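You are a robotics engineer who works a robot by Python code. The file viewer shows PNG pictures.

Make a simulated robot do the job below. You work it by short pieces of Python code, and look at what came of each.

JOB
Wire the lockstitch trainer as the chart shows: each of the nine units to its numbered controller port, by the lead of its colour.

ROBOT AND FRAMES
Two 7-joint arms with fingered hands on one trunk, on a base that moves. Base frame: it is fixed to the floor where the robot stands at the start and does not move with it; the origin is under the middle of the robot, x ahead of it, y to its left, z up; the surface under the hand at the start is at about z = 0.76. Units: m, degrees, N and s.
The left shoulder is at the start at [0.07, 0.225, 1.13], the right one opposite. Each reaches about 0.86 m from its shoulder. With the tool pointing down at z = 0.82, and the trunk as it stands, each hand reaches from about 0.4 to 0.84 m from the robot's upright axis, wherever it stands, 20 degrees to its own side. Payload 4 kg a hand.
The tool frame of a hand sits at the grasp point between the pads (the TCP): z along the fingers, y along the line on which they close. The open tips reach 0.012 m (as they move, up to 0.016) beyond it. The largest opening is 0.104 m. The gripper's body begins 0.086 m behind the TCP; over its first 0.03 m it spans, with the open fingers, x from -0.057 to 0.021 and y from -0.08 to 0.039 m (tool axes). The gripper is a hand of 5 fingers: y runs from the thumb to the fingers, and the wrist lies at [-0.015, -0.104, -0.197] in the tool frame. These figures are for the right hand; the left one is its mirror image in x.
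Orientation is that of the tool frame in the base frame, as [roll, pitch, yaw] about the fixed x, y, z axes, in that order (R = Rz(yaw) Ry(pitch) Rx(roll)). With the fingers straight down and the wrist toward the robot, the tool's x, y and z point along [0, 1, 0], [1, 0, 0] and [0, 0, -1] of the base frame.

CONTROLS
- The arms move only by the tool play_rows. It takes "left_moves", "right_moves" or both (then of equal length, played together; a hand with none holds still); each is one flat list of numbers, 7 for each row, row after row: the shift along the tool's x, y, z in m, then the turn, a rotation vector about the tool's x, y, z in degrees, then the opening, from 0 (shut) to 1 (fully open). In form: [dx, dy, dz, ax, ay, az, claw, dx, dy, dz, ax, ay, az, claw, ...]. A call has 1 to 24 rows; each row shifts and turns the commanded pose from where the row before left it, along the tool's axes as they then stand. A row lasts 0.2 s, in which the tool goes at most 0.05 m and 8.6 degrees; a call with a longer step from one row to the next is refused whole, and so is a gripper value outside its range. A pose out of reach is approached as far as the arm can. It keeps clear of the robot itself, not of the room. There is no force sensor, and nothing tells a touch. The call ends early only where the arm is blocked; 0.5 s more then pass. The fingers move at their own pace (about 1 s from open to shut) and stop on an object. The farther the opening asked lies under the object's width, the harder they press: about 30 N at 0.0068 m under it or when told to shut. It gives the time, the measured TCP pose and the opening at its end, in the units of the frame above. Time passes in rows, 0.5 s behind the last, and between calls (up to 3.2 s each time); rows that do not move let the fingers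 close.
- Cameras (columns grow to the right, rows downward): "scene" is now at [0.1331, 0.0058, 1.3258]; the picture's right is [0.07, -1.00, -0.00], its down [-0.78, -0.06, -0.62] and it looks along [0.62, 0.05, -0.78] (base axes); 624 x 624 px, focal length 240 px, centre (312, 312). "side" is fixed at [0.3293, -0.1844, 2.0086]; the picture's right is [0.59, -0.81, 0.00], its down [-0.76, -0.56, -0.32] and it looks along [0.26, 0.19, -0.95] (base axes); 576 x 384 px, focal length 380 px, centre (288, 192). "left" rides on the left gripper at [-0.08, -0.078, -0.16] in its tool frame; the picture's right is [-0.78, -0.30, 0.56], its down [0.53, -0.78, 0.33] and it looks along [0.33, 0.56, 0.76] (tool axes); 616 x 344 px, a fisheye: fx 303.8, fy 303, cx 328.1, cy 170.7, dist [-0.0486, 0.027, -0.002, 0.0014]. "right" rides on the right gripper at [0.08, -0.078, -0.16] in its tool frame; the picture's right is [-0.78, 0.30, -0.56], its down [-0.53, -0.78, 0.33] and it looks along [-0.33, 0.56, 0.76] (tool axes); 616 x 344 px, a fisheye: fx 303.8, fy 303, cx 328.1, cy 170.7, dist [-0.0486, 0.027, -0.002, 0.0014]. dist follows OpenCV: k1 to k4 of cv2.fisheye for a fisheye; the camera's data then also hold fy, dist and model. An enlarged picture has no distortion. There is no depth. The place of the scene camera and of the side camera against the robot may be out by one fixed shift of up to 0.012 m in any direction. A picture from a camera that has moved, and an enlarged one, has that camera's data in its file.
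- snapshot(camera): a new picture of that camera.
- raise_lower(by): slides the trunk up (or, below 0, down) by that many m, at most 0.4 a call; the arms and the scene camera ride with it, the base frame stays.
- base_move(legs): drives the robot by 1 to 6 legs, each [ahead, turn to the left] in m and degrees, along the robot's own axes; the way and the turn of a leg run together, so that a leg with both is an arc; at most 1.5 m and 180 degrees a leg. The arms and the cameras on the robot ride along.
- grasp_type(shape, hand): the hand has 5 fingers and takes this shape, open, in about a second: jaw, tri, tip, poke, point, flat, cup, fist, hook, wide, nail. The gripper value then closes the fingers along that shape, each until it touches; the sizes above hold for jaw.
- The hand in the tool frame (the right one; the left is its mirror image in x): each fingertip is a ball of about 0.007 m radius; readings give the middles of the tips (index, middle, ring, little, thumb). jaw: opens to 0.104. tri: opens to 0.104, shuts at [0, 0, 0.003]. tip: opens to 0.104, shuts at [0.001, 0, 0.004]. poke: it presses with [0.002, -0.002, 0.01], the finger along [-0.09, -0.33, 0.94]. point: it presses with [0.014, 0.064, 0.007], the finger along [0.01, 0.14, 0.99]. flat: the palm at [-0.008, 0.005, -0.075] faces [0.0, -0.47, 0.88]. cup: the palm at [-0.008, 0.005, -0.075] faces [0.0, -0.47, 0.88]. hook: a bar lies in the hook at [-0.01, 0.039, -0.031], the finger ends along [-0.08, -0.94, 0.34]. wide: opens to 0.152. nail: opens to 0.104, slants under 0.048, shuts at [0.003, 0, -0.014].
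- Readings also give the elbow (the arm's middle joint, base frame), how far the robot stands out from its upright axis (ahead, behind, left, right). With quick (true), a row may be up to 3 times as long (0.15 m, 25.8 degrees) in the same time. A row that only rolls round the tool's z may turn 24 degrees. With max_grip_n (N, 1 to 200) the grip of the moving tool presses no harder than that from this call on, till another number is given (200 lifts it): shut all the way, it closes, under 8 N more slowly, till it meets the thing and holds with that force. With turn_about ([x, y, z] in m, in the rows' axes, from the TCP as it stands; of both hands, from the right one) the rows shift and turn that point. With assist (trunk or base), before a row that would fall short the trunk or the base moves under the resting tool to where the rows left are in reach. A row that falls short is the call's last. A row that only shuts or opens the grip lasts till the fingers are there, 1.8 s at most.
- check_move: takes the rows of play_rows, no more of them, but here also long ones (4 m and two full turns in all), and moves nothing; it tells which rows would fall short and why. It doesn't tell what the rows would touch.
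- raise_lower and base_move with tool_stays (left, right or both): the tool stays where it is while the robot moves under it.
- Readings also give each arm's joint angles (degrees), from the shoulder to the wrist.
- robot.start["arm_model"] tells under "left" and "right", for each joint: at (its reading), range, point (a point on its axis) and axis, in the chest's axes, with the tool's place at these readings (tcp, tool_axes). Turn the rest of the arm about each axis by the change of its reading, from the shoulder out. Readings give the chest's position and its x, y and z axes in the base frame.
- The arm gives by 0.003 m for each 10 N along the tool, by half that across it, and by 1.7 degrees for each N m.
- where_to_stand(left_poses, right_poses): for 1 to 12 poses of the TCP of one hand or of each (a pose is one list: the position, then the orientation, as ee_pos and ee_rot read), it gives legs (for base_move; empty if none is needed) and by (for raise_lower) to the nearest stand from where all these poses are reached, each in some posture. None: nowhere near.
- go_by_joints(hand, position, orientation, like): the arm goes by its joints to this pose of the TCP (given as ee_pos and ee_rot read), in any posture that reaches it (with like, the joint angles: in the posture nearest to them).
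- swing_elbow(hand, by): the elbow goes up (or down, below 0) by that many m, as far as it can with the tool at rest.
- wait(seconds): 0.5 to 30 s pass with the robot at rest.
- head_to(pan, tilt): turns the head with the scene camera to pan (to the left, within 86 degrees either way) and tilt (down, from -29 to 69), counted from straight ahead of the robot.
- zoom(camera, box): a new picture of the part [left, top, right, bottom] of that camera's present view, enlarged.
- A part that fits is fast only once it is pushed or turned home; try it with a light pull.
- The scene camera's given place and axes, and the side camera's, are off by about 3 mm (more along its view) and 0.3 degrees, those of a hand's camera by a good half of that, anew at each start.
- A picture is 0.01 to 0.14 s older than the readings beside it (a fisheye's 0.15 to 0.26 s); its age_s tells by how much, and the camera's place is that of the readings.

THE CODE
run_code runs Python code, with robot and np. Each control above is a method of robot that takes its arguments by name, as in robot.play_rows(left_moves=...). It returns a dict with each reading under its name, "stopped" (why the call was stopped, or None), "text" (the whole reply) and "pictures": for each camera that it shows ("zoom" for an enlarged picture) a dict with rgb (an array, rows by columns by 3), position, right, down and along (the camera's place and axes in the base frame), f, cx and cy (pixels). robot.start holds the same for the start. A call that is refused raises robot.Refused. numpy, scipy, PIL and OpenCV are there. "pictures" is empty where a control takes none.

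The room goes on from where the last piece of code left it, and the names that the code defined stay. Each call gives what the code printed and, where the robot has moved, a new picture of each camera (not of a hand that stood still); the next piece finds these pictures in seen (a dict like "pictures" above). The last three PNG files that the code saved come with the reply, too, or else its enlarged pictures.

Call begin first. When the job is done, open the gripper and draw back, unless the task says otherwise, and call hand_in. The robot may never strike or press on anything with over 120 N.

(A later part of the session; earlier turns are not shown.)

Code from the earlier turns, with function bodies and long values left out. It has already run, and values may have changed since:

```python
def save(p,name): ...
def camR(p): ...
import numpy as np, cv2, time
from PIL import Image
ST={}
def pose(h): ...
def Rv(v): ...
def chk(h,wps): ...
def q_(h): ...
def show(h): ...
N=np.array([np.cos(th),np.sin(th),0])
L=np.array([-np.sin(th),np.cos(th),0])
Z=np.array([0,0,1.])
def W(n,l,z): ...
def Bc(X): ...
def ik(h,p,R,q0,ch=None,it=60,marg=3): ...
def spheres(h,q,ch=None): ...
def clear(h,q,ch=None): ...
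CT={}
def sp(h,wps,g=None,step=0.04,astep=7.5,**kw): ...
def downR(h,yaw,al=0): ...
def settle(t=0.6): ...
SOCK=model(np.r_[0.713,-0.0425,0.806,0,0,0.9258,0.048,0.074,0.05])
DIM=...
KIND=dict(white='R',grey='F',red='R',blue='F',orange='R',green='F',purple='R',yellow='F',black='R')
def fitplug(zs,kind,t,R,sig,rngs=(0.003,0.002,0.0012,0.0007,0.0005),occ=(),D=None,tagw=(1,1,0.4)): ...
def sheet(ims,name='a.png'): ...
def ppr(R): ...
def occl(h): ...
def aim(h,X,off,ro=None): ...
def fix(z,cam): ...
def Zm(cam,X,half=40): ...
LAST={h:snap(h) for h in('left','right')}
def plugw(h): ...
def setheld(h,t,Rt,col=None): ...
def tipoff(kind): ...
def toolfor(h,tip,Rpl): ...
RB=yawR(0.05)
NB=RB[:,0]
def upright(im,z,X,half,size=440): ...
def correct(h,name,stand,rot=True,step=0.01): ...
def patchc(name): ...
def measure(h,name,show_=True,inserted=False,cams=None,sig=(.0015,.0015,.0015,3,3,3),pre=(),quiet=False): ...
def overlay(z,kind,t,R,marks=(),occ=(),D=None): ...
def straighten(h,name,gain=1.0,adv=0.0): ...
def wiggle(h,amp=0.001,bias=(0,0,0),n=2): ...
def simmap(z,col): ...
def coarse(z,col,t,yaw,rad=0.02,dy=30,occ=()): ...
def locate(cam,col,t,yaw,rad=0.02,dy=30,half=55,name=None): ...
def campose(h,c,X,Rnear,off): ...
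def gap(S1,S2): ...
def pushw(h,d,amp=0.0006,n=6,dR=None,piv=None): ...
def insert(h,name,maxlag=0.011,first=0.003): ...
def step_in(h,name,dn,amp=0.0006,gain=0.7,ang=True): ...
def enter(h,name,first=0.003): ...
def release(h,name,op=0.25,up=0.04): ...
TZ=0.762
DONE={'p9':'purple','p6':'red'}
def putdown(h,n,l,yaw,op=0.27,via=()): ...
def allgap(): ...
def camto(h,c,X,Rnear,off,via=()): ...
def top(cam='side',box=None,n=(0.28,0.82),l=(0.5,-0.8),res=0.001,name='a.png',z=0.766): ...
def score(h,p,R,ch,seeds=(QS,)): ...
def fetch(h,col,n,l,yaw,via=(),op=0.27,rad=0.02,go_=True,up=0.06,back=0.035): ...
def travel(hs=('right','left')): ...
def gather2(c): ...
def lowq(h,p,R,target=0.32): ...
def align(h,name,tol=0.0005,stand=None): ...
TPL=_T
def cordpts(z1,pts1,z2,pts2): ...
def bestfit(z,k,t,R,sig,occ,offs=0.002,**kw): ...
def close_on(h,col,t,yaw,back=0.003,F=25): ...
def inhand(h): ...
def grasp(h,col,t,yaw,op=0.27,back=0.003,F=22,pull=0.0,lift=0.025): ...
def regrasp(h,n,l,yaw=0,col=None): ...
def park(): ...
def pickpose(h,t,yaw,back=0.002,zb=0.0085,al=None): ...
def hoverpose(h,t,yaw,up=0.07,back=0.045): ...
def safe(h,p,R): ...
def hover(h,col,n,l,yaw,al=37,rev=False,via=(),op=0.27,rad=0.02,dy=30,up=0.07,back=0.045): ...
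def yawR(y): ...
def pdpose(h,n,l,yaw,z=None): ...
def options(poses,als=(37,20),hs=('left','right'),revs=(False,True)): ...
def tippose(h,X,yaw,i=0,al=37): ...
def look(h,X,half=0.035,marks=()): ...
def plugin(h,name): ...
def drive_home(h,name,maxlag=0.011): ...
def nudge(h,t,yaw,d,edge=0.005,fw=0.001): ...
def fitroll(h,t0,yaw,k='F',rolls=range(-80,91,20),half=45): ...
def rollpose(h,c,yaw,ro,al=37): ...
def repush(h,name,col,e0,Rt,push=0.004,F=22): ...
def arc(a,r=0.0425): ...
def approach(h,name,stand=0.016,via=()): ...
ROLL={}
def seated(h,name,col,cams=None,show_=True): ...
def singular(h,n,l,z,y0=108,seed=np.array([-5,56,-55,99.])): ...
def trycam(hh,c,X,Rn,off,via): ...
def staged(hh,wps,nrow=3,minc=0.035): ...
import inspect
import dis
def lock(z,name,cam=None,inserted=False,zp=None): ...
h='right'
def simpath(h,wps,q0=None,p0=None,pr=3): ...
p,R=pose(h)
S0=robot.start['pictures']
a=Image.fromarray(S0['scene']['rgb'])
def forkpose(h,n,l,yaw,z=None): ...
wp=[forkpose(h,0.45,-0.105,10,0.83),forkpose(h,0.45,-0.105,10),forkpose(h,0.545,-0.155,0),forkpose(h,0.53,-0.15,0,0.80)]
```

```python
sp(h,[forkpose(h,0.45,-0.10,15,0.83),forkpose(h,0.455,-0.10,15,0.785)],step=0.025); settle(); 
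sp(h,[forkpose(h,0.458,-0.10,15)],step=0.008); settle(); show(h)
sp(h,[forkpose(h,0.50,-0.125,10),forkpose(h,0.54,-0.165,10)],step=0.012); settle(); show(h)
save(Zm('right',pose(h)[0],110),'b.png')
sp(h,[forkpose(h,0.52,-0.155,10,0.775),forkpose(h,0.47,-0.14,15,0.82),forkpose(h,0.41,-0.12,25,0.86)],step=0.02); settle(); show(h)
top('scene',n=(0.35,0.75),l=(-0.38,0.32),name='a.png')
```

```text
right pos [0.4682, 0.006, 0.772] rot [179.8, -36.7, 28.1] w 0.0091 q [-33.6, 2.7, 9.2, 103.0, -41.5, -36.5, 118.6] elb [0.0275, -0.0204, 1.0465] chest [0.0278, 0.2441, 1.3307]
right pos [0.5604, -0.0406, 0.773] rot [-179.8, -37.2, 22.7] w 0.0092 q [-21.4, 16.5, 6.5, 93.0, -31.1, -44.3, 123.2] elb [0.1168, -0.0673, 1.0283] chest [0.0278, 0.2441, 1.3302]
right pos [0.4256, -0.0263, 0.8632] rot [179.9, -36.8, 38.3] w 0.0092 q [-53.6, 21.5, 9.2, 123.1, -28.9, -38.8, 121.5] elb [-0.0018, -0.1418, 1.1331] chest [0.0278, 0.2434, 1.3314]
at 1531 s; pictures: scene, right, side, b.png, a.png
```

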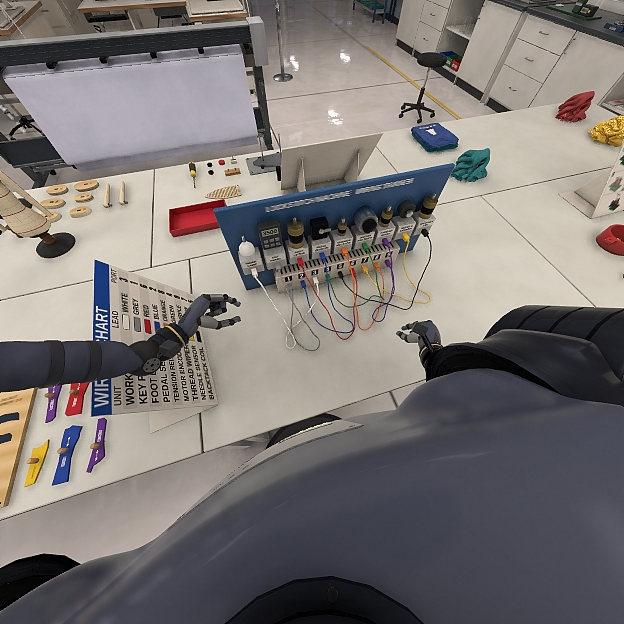

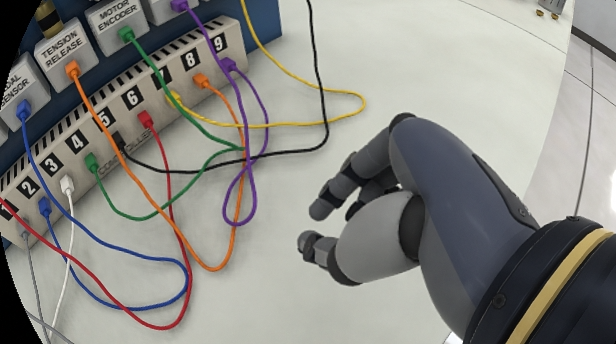

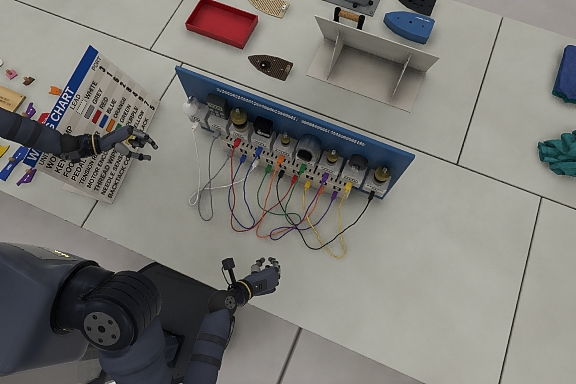

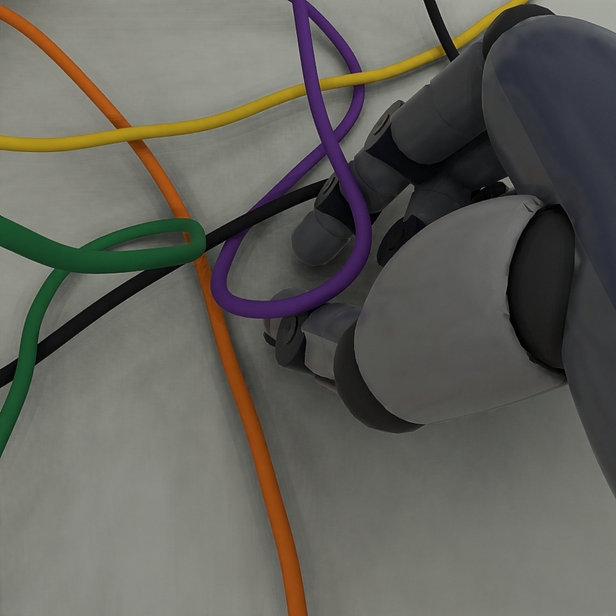

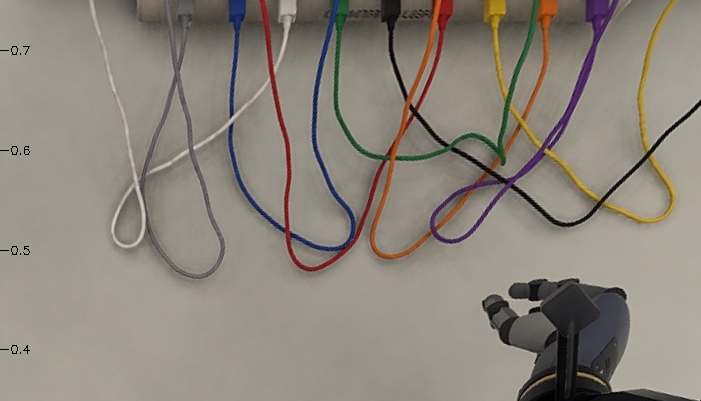

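```python
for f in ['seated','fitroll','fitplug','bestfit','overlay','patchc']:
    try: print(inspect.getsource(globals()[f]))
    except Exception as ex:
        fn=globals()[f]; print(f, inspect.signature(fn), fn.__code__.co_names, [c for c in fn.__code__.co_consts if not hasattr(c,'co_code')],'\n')
print(sorted(TPL.keys())); print(ROLL)
z=Zm('scene',W(0.37,0.58,0.775),45); save(z,'a.png')
z=Zm('side',W(0.42,0.58,0.8),45); save(z,'b.png')
```

```text
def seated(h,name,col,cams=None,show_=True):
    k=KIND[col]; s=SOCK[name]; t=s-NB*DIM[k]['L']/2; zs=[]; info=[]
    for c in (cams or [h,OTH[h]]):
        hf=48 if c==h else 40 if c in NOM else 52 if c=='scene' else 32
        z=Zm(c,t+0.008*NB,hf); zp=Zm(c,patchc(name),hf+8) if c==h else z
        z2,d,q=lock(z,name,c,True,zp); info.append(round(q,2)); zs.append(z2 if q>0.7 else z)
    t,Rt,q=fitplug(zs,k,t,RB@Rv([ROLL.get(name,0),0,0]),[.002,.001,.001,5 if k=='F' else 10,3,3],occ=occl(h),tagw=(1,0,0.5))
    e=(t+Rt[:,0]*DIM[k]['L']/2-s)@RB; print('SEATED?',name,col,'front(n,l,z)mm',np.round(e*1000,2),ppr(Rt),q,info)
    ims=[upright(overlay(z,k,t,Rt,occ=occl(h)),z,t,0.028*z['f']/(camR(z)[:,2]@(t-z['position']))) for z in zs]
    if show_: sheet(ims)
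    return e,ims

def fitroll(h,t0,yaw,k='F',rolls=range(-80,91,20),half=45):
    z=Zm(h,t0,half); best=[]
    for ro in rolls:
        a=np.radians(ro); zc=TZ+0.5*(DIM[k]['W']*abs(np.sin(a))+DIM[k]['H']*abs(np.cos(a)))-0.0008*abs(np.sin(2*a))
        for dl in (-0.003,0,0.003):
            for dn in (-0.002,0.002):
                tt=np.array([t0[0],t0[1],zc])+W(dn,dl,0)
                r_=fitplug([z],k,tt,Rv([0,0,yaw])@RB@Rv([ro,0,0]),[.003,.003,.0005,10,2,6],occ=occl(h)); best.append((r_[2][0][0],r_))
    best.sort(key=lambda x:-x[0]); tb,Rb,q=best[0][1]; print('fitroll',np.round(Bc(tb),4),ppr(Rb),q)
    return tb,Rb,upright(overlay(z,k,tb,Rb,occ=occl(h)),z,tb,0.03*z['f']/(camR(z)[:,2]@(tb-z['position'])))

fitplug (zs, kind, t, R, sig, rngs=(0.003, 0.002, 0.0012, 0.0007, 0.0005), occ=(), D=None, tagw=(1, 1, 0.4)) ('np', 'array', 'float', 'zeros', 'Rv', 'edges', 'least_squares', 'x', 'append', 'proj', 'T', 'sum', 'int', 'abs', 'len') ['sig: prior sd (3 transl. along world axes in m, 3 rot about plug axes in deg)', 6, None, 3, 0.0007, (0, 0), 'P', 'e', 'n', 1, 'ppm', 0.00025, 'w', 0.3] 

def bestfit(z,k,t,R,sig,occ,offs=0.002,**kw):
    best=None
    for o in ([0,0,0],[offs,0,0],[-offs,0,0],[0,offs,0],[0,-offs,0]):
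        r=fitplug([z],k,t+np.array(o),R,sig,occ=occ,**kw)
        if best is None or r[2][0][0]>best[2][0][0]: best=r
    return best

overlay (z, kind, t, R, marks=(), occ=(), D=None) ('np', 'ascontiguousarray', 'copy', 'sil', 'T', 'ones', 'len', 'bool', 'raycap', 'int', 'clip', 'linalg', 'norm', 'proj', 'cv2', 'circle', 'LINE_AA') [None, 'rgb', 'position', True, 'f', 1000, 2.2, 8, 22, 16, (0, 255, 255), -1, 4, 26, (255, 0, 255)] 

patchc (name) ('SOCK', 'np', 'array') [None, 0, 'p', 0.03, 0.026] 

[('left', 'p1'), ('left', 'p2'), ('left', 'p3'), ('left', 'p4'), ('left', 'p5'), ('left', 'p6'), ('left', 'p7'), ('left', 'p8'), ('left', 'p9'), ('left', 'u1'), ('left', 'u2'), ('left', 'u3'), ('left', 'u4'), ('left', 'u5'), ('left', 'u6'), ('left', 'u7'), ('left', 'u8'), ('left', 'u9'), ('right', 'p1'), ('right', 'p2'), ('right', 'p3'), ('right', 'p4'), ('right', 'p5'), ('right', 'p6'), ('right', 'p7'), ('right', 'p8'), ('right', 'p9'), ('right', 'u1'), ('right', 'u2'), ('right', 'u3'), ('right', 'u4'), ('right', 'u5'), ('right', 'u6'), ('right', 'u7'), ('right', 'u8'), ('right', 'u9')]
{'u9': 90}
at 1531 s; pictures: a.png, b.png
```

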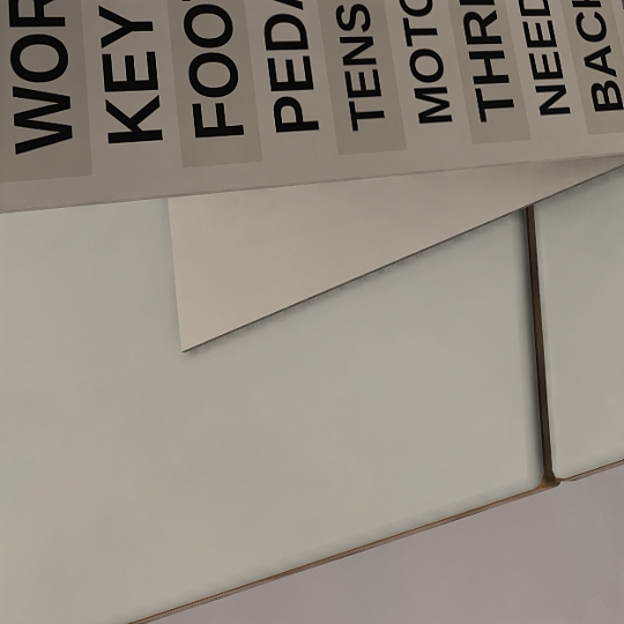

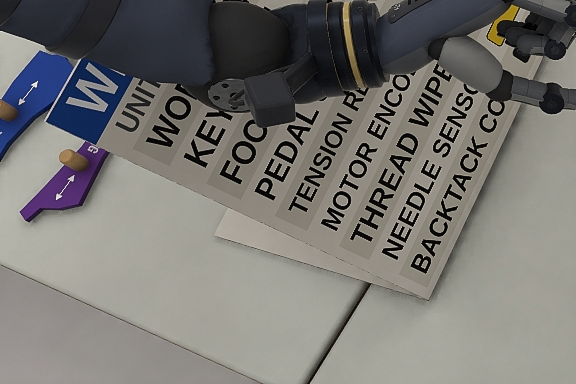

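```python
def check1(cam,name):
    col=DONE[name]; k=KIND[col]; s=SOCK[name]; t=s-NB*DIM[k]['L']/2
    dist=np.linalg.norm(LAST[cam]['position']-t) if False else np.linalg.norm(pose(cam)[0]+pose(cam)[1]@CT[cam][0]-t)
    hf=int(max(26,0.036*303/dist))
    z=Zm(cam,t+0.008*NB,hf); zp=Zm(cam,patchc(name),hf+10)
    z2,d,q=lock(z,name,cam,True,zp); z=z2 if q>0.7 else z
    best=None
    for ro in ([0] if k=='F' else [0,20,-20,45,70,90,110,135]):
        r=fitplug([z],k,t,RB@Rv([ro,0,0]),[.002,.0004,.0004,5 if k=='F' else 10,2,2],occ=occl(cam),tagw=(1,0,0.5))
        if best is None or r[2][0][0]>best[2][0][0]+(0 if ro==0 else 2): best=r
    t,Rt,qq=best; e=(t+Rt[:,0]*DIM[k]['L']/2-s)@RB
    print(name,col,'front mm',np.round(e*1000,2),ppr(Rt),qq,'lock',round(q,2))
    ppm=z['f']/(camR(z)[:,2]@(t-z['position']))
    im=upright(z['rgb'],z,t+0.006*NB,0.026*ppm); im=np.ascontiguousarray(cv2.resize(im,(380,380),interpolation=cv2.INTER_AREA))
    cv2.putText(im,name+' '+col,(5,22),cv2.FONT_HERSHEY_SIMPLEX,0.7,(255,255,0),2)
    return im
def viewpose(l,n=0.645,z=0.985,yaw=0): return W(n,l,z),downR('right',yaw,37)
wp=[(W(0.47,-0.2,0.95),downR(h,15,37)),(W(0.56,-0.30,0.99),downR(h,5,37)),viewpose(-0.35)]
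qe=simpath(h,wp,pr=3); print(chk(h,wp)[:100])
```

```text
0 True [ 0.424 -0.142  0.885] [-53.  25.  12. 126. -23. -44. 121.] [0.599 0.289 0.127] 13
3 True [ 0.47 -0.2   0.95] [-50.  35.  22. 130.  -7. -57. 120.] [0.656 0.247 0.192] 14
6 True [ 0.524 -0.26   0.974] [-41.  44.  26. 122.   3. -63. 119.] [0.684 0.196 0.216] 22
9 True [ 0.588 -0.317  0.988] [-28.  52.  21. 108.  10. -66. 119.] [0.685 0.133 0.23 ] 36
11 True [ 0.645 -0.35   0.985] [-11.  56.  10.  94.  11. -64. 119.] [0.681 0.078 0.227] 50
every row is in reach
right fingertips at the last pose, as now bent (base frame): [[0.713, -0.205,
at 1531 s; pictures: scene, side
```

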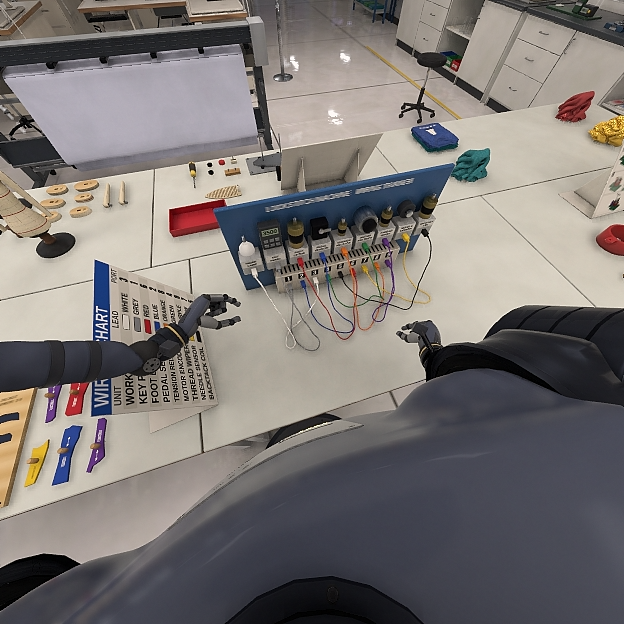

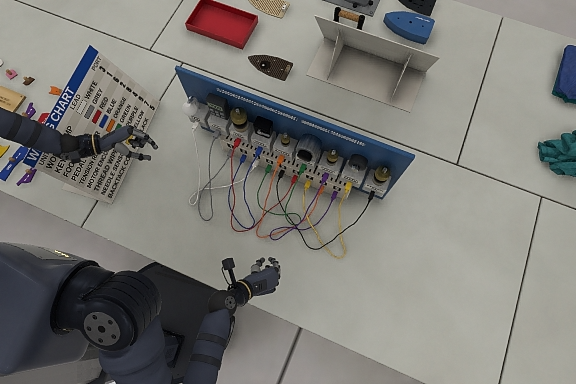

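```python
sp(h,wp,step=0.03); settle(); show(h)
sheet([check1('right',x) for x in ('u9','u8','p9','p8')])
```

```text
right pos [0.7073, -0.1943, 0.9857] rot [179.8, -37.1, 13.2] w 0.0092 q [-10.6, 55.0, 10.6, 93.9, 10.4, -65.0, 118.2] elb [0.2546, -0.2029, 1.1436] chest [0.0285, 0.2422, 1.3305]
u9 black front mm [ 1.16  0.32 -0.06] [  0.    0.1 -10.7] [(45, 70)] lock 0.98
u8 yellow front mm [0.26 0.58 0.12] [ 0.3 -0.1 -1.7] [(51, 77)] lock 0.98
p9 purple front mm [0. 0. 0.] [ 0.1 -0.   0. ] [(0, 0)] lock 0.94
p8 orange front mm [0. 0. 0.] [ 0.1 -0.   0. ] [(0, 0)] lock 0.0
at 1534 s; pictures: scene, right, side, a.png
```

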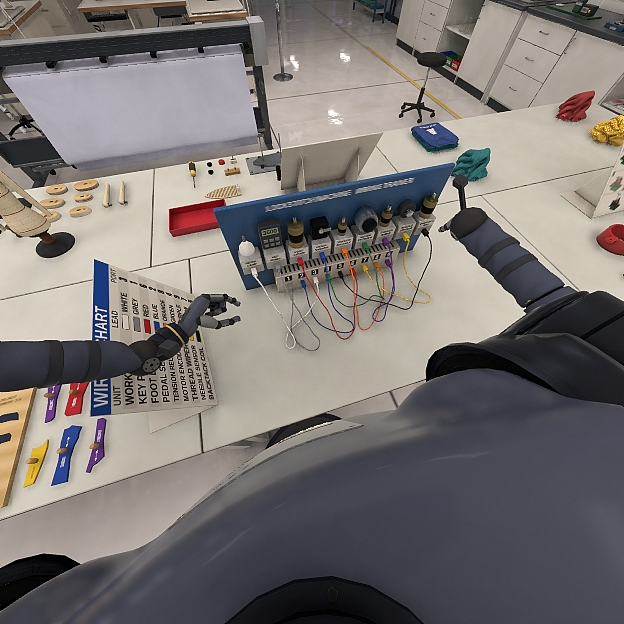

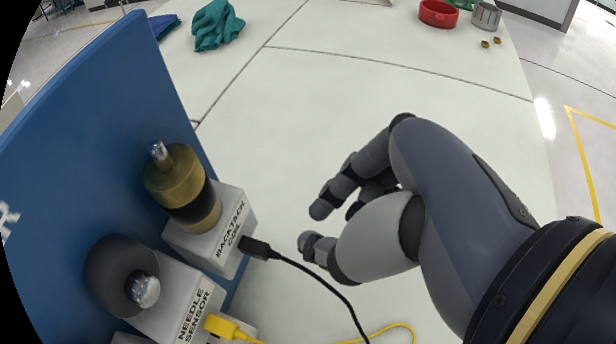

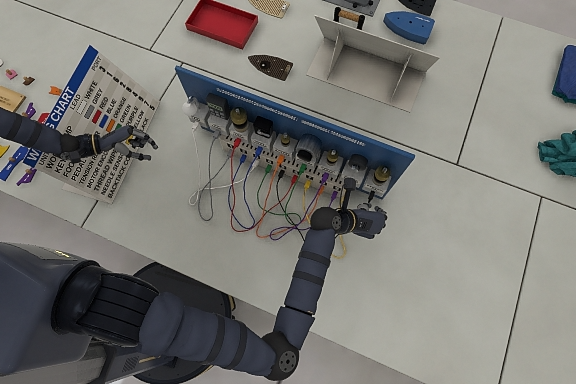

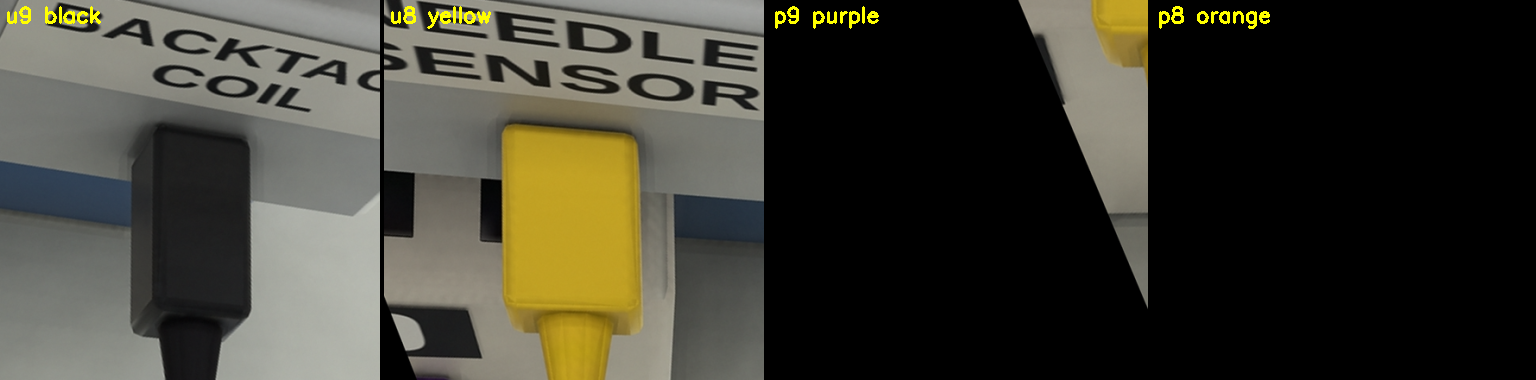

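```python
def gpose(l,n=0.662,z=0.99,al=17): return W(n,l,z),downR('right',0,al)
p,R=gpose(-0.37); print('cam',np.round(Bc(p+R@CT['right'][0]),3))
qe=simpath(h,[gpose(-0.37)],pr=2)
qq=qe
for l_ in np.arange(-0.37,0.16,0.05):
    qq,ok=ik(h,*gpose(l_),qq); print(round(l_,2),ok,np.round(qq),np.round(clear(h,qq),3),round(gap(np.vstack([spheres(h,qq),np.r_[gpose(l_)[0],.03]]),np.vstack([spheres('left',q_('left')),np.r_[pose('left')[0],.03]])),3))
```

```text
cam [ 0.69  -0.291  1.167]
0 True [ 0.651 -0.356  0.987] [ -4.  58.   6.  90.  16. -70. 113.] [0.682 0.067 0.234] 45
2 True [ 0.662 -0.37   0.99 ] [ 14.  60.  -6.  79.  21. -79. 100.] [0.68  0.045 0.246] 36
-0.37 True [ 14.  60.  -6.  79.  21. -79. 100.] [0.68  0.045 0.246] 0.463
-0.32 True [ 14.  57.  -8.  86.  18. -86. 105.] [0.676 0.045 0.246] 0.461
-0.27 True [ 15.  54. -11.  92.  15. -92. 108.] [0.671 0.045 0.246] 0.456
-0.22 True [ 18.  50. -15.  97.  12. -99. 112.] [0.664 0.045 0.246] 0.411
-0.17 True [  21.   46.  -19.  100.    9. -105.  114.] [0.631 0.045 0.246] 0.367
-0.12 True [  24.   40.  -24.  101.    5. -110.  116.] [0.587 0.045 0.246] 0.324
-0.07 True [  40.   46.  -49.  101.   20. -112.  135.] [0.543 0.045 0.247] 0.283
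-0.02 True [  57.   45.  -73.  100.   34. -111.  151.] [0.499 0.045 0.246] 0.245
0.03 True [  64.   39.  -83.   98.   40. -112.  158.] [0.455 0.045 0.246] 0.207
0.08 True [  70.   31.  -90.   94.   45. -112.  164.] [0.411 0.045 0.246] 0.17
0.13 True [  72.   23.  -93.   88.   49. -112.  168.] [0.367 0.045 0.246] 0.136
at 1534 s; pictures: none, as the robot has not moved
```

```python
sp(h,[gpose(-0.39,n=0.667)],step=0.02,astep=5); settle(); show(h); print(clear(h,q_(h)))
def raw(cam,name,half=0.026):
    s=SOCK[name]-0.008*NB; dist=np.linalg.norm(pose(cam)[0]+pose(cam)[1]@CT[cam][0]-s)
    z=Zm(cam,s,int(max(26,1.3*half*303/dist))); ppm=z['f']/(camR(z)[:,2]@(s-z['position']))
    im=np.ascontiguousarray(cv2.resize(upright(z['rgb'],z,s,half*ppm),(380,380),interpolation=cv2.INTER_AREA))
    cv2.putText(im,name+' '+DONE[name],(5,22),cv2.FONT_HERSHEY_SIMPLEX,0.7,(255,255,0),2); return im
A=[raw('right','u9')]
sp(h,[gpose(-0.30,n=0.667)],step=0.02); settle()
A+=[raw('right','u8'),raw('right','p9')]
sp(h,[gpose(-0.24,n=0.667)],step=0.02); settle()
A+=[raw('right','u7')]; sheet(A)
B=[raw('right','p9'),raw('right','p8')]
sp(h,[gpose(-0.18,n=0.660)],step=0.02); settle(); show(h)
B+=[raw('right','p7'),raw('right','u6')]; sheet(B,'b.png')
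```

```text
right pos [0.7367, -0.2281, 0.9892] rot [-179.7, -17.1, 12.9] w 0.0092 q [15.9, 59.1, -6.2, 73.8, 21.1, -76.5, 96.8] elb [0.3364, -0.1848, 1.1744] chest [0.0269, 0.2414, 1.3311]
(np.float64(0.6795463291961552), np.float64(0.04644873094733774), np.float64(0.24503923633535732))
Traceback (most recent call last):
  File "code273", line 13, in <module>
    sp(h,[gpose(-0.18,n=0.660)],step=0.02); settle(); show(h)
    ~~^^^^^^^^^^^^^^^^^^^^^^^^^^^^^^^^^^^^
  File "code24", line 3, in sp
    t=chk(h,wps)
ValueError: operands could not be broadcast together with shapes (2,380,380) (3,)
at 1540 s; pictures: scene, right, side, a.png
```

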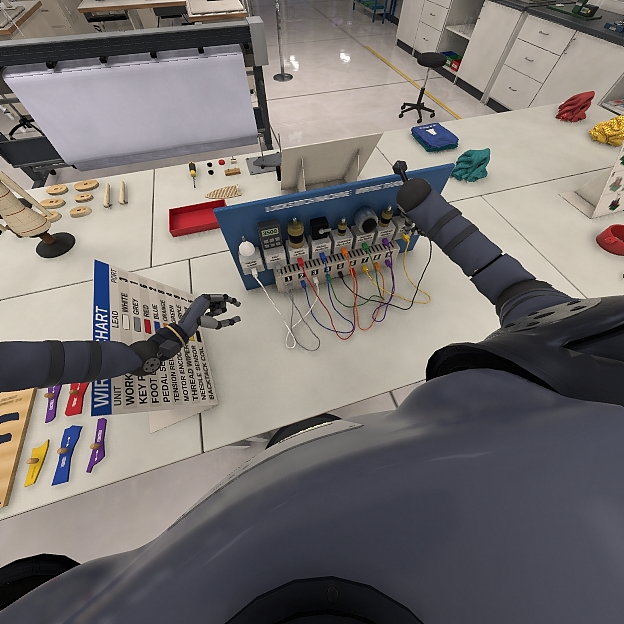

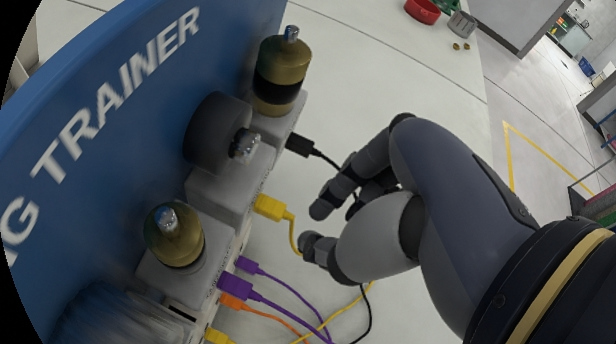

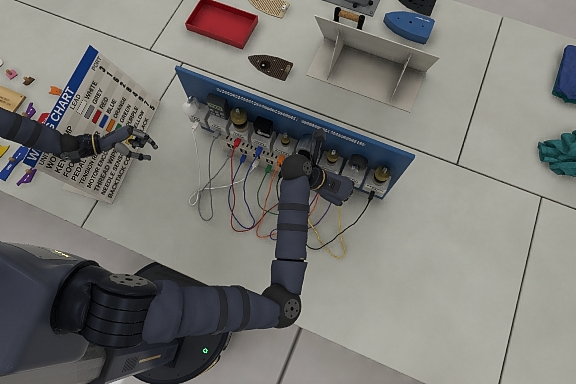

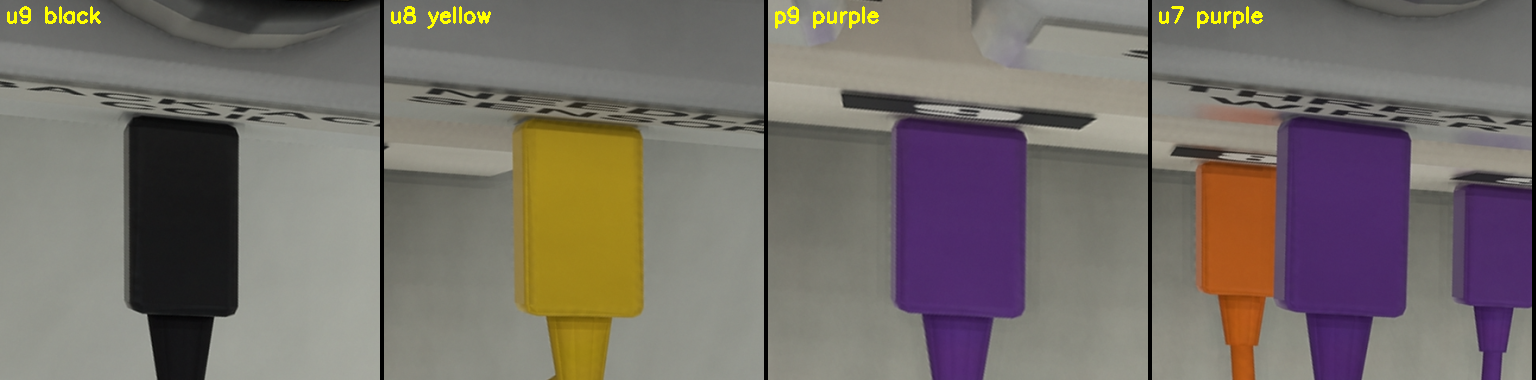

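```python
import types
def uses(fn,name):
    def walk(co):
        for i in dis.get_instructions(co):
            if i.opname in('LOAD_GLOBAL','STORE_GLOBAL','LOAD_NAME') and i.argval==name: return True
        return any(walk(c) for c in co.co_consts if isinstance(c,types.CodeType))
    return walk(fn.__code__)
G=dict(globals())
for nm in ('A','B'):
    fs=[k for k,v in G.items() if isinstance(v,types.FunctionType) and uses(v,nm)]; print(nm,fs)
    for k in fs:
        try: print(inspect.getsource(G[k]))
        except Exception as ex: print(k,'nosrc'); 
import linecache
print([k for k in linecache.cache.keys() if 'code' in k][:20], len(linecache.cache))
```

```text
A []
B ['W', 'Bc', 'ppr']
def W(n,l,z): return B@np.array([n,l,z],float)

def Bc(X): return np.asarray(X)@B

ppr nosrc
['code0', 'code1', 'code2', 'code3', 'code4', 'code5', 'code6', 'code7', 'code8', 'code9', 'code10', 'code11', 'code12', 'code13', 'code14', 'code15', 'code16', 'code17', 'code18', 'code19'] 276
at 1540 s; pictures: none, as the robot has not moved
```

```python
import re
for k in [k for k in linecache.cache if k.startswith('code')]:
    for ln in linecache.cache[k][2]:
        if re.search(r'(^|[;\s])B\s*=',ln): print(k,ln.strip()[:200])
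print(N,L,Z)
B=np.column_stack([N,L,Z]); print(Bc(SOCK['u3']),Bc(SOCK['p5']),Bc(pose('right')[0]),ppr(RB))
```

```text
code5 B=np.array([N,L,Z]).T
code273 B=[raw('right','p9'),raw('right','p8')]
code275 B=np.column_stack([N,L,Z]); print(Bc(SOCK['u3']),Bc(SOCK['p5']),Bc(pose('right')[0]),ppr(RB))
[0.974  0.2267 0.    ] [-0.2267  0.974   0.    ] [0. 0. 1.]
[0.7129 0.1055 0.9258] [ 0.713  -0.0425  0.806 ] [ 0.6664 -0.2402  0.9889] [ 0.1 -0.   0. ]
at 1540 s; pictures: none, as the robot has not moved
```

```python
sp(h,[gpose(-0.20,n=0.660)],step=0.02); settle()
ims_=[raw('right','p8'),raw('right','p7')]
sp(h,[gpose(-0.15,n=0.657)],step=0.02); settle(); show(h)
ims_+=[raw('right','u6'),raw('right','p6')]; sheet(ims_)
```

```text
right pos [0.6746, 0.005, 0.9884] rot [180.0, -17.1, 13.0] w 0.0092 q [21.4, 42.8, -20.0, 101.1, 6.3, -107.3, 114.6] elb [0.3516, -0.109, 1.1067] chest [0.0267, 0.244, 1.3307]
at 1543 s; pictures: scene, right, side, a.png
```

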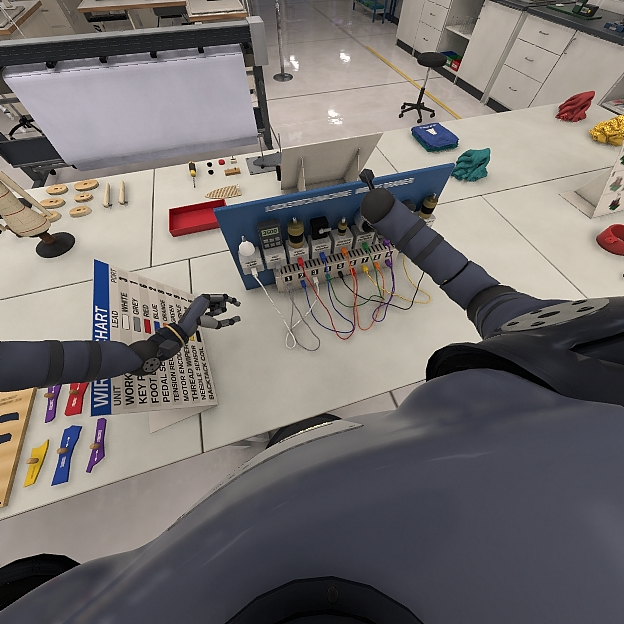

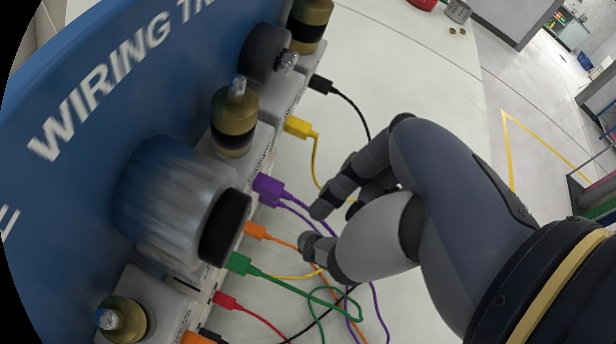

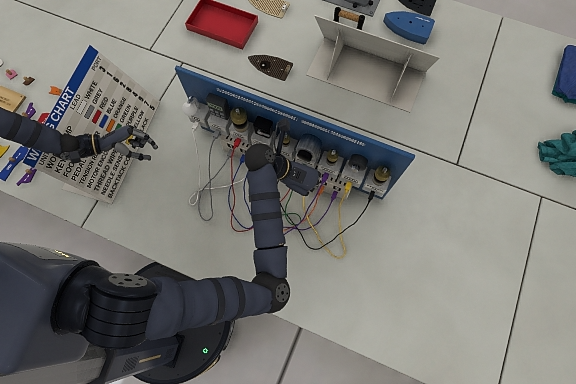

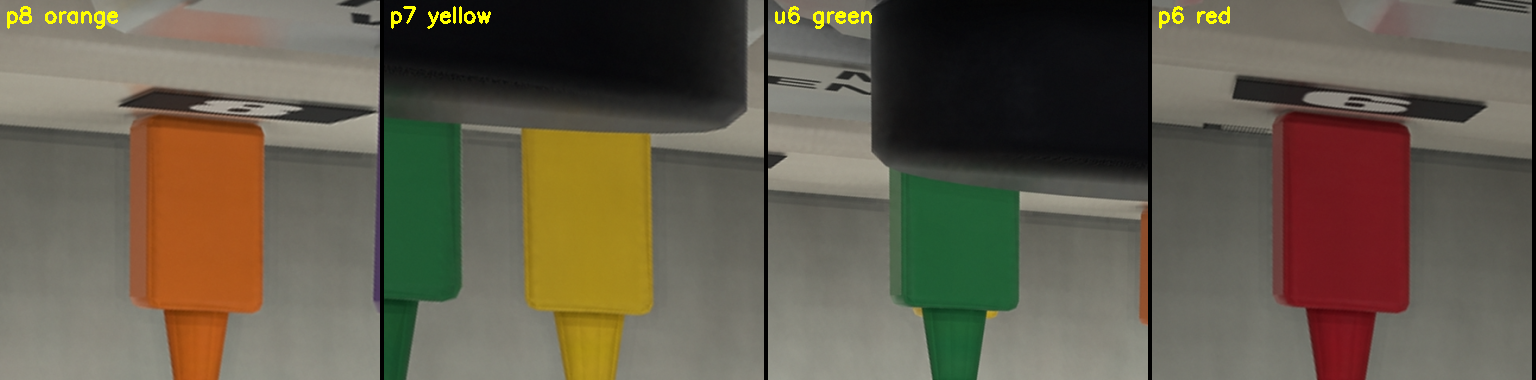

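```python
wp=[gpose(-0.11,n=0.655,al=26),gpose(-0.06,n=0.662,al=30)]
qe=simpath(h,wp+[gpose(0.0,n=0.665,al=32),gpose(0.06,n=0.665,al=34),gpose(0.13,n=0.66,al=35,z=0.98)],pr=2)
sp(h,wp,step=0.02,astep=5); settle(); show(h)
sheet([check1('right',x) for x in ('u6','p7','u5','p5')])
sp(h,[gpose(-0.01,n=0.665,al=32)],step=0.02,astep=5); settle(); show(h)
sheet([check1('right',x) for x in ('u4','p4','p5','p3')],'b.png')
```

```text
0 True [ 0.657 -0.129  0.989] [  19.   42.  -21.  104.    3. -106.  119.] [0.592 0.054 0.243] 9
2 True [ 0.659 -0.085  0.99 ] [  19.   38.  -25.  108.   -4. -106.  125.] [0.548 0.058 0.239] 9
4 True [ 0.664 -0.03   0.99 ] [  22.   31.  -31.  107.  -10. -109.  128.] [0.497 0.055 0.237] 6
6 True [0.665 0.03  0.99 ] [  24.   22.  -34.  104.  -18. -112.  129.] [0.442 0.055 0.23 ] 3
8 True [0.663 0.083 0.987] [  24.   12.  -35.  101.  -28. -112.  128.] [0.393 0.058 0.215] 3
10 True [0.66 0.13 0.98] [  24.    6.  -37.   96.  -33. -112.  129.] [0.348 0.061 0.212] 3
right pos [0.657, 0.0901, 0.9911] rot [-180.0, -29.8, 13.3] w 0.0092 q [20.4, 35.6, -28.2, 108.3, -6.0, -107.9, 127.3] elb [0.3409, -0.0756, 1.0779] chest [0.0278, 0.2432, 1.3305]
u6 green front mm [ 0.62  0.47 -0.23] [-0.2 -0.1 -1. ] [(62, 80)] lock 0.95
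p7 yellow front mm [ 0.18 -0.29 -0.01] [ 0.6 -0.9 -1.3] [(53, 79)] lock 0.98
u5 orange front mm [ 0.53  0.39 -0.17] [-0.2 -0.4  0.6] [(60, 72)] lock 0.95
p5 black front mm [0.49 0.09 0.01] [ 0.1  0.2 -7.7] [(48, 74)] lock 0.99
right pos [0.65, 0.1417, 0.9912] rot [-180.0, -31.6, 13.3] w 0.0092 q [23.3, 28.9, -32.8, 106.3, -11.9, -110.4, 129.2] elb [0.349, -0.0389, 1.069] chest [0.0278, 0.2434, 1.3305]
u4 blue front mm [ 0.46  0.69 -0.14] [ 0.1 -0.8 -1.2] [(62, 80)] lock 0.96
p4 green front mm [ 0.   -0.68 -0.02] [ 0.2 -0.6  2. ] [(28, 82)] lock 0.96
p5 black front mm [ 0.34  0.05 -0.17] [ 0.1 -0.6 -0.7] [(33, 55)] lock 0.97
p3 white front mm [ 0.07  0.45 -0.17] [-1.4 -1.  -5.9] [(56, 74)] lock 0.98
at 1547 s; pictures: scene, right, side, a.png, b.png
```

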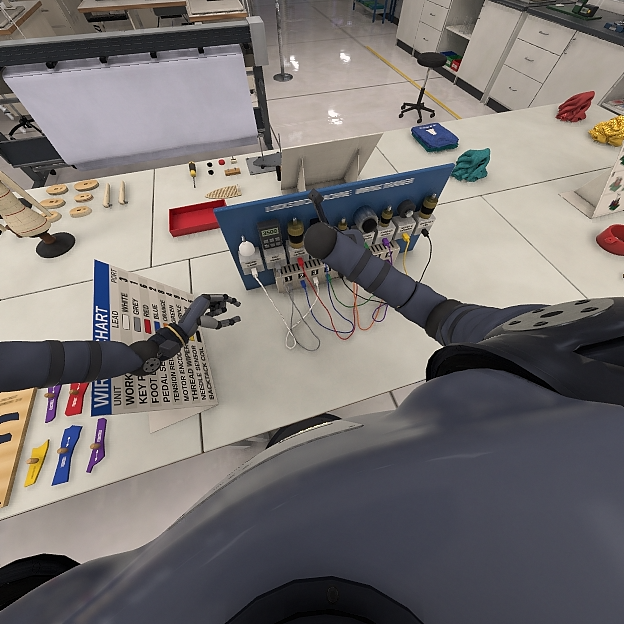

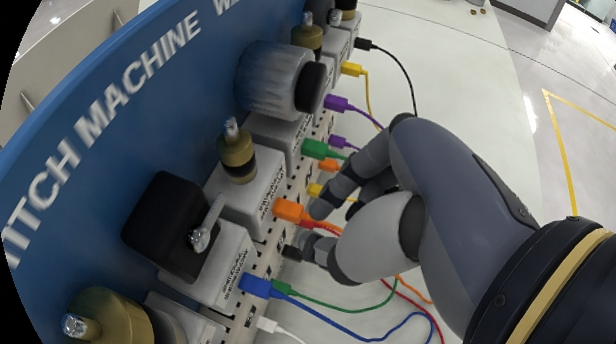

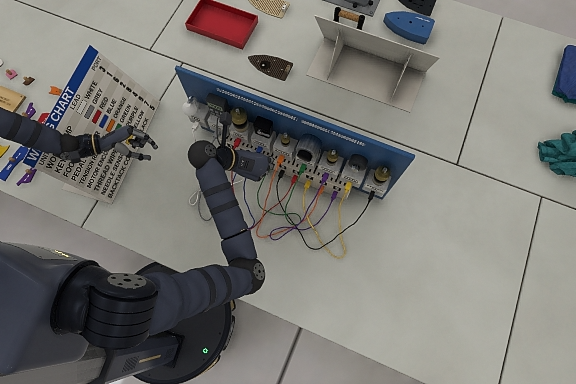

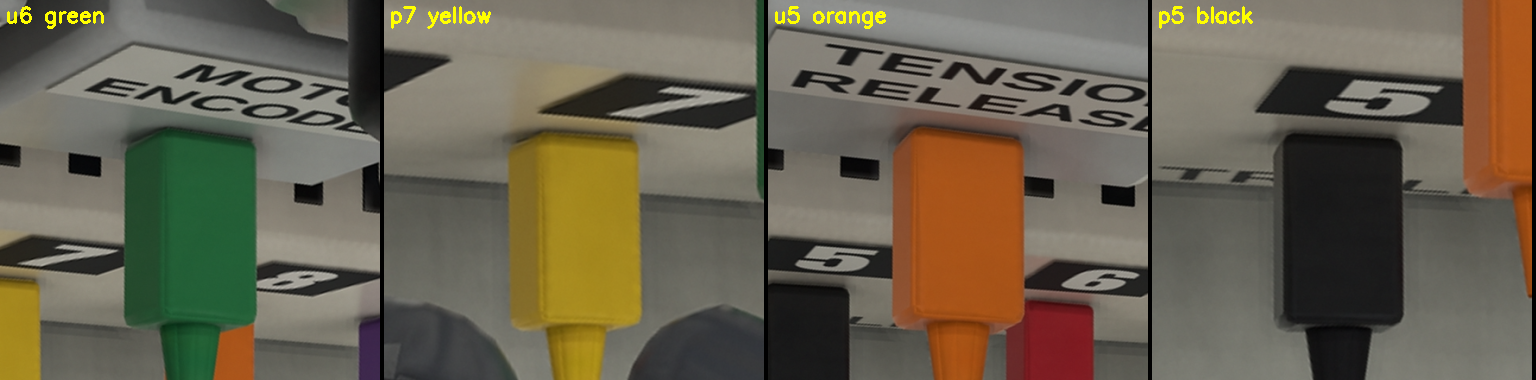

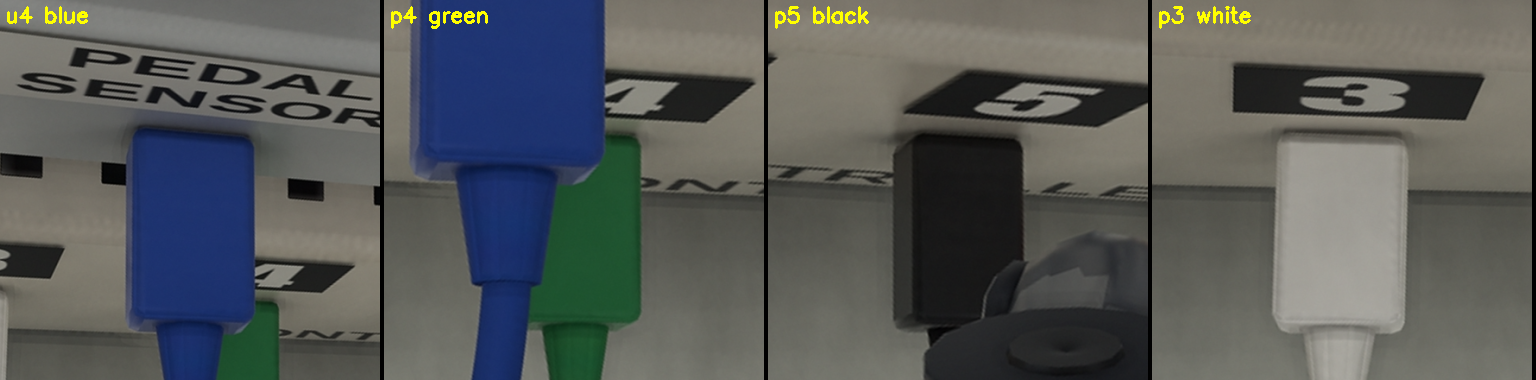

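```python
wp=[(W(0.655,0.06,0.98),downR(h,3,36)),(W(0.65,0.12,0.98),downR(h,6,38))]
qe=simpath(h,wp,pr=2); print(gap(np.vstack([spheres(h,qe),np.r_[wp[-1][0],.03]]),np.vstack([spheres('left',q_('left')),np.r_[pose('left')[0],.03]])))
sp(h,wp[:1],step=0.02,astep=5); settle()
ims_=[check1('right',x) for x in ('u3','p2','p4')]
sp(h,wp[1:],step=0.02,astep=5); settle(); show(h); print(allgap())
sheet(ims_+[check1('right','p1')]); sheet([check1('right',x) for x in ('u2','u1')],'b.png')
```

```text
0 True [0.662 0.014 0.987] [  23.   27.  -35.  107.  -14. -111.  131.] [0.458 0.058 0.232] 4
2 True [0.655 0.06  0.98 ] [  23.   22.  -40.  106.  -19. -111.  134.] [0.414 0.066 0.223] 4
4 True [0.65 0.12 0.98] [  25.   16.  -46.  103.  -24. -111.  136.] [0.366 0.071 0.221] 4
0.11854712799213582
u3 red front mm [ 0.28  0.18 -0.18] [-1.1 -0.5  3.2] [(56, 69)] lock 0.97
p2 blue front mm [ 0.34  0.11 -0.13] [ 1.1 -0.8  0.3] [(42, 80)] lock 0.97
p4 green front mm [ 0.53  0.04 -0.04] [ 0.4 -0.1  0.8] [(18, 44)] lock 0.99
right pos [0.6054, 0.2662, 0.9811] rot [-179.8, -38.3, 18.9] w 0.0092 q [24.0, 14.7, -44.0, 103.0, -26.1, -110.4, 134.3] elb [0.3316, 0.0419, 1.0401] chest [0.0277, 0.2434, 1.3306]
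0.11742189208598966
p1 grey front mm [ 0.98  0.03 -0.01] [-0.2  0.  -4.6] [(40, 80)] lock 0.97
u2 grey front mm [0.19 0.48 0.07] [1.4 0.  1.3] [(58, 77)] lock 0.88
u1 white front mm [0.27 0.14 0.01] [ 0.6 -0.1 -0.6] [(12, 18)] lock 0.89
at 1551 s; pictures: scene, right, side, a.png, b.png
```

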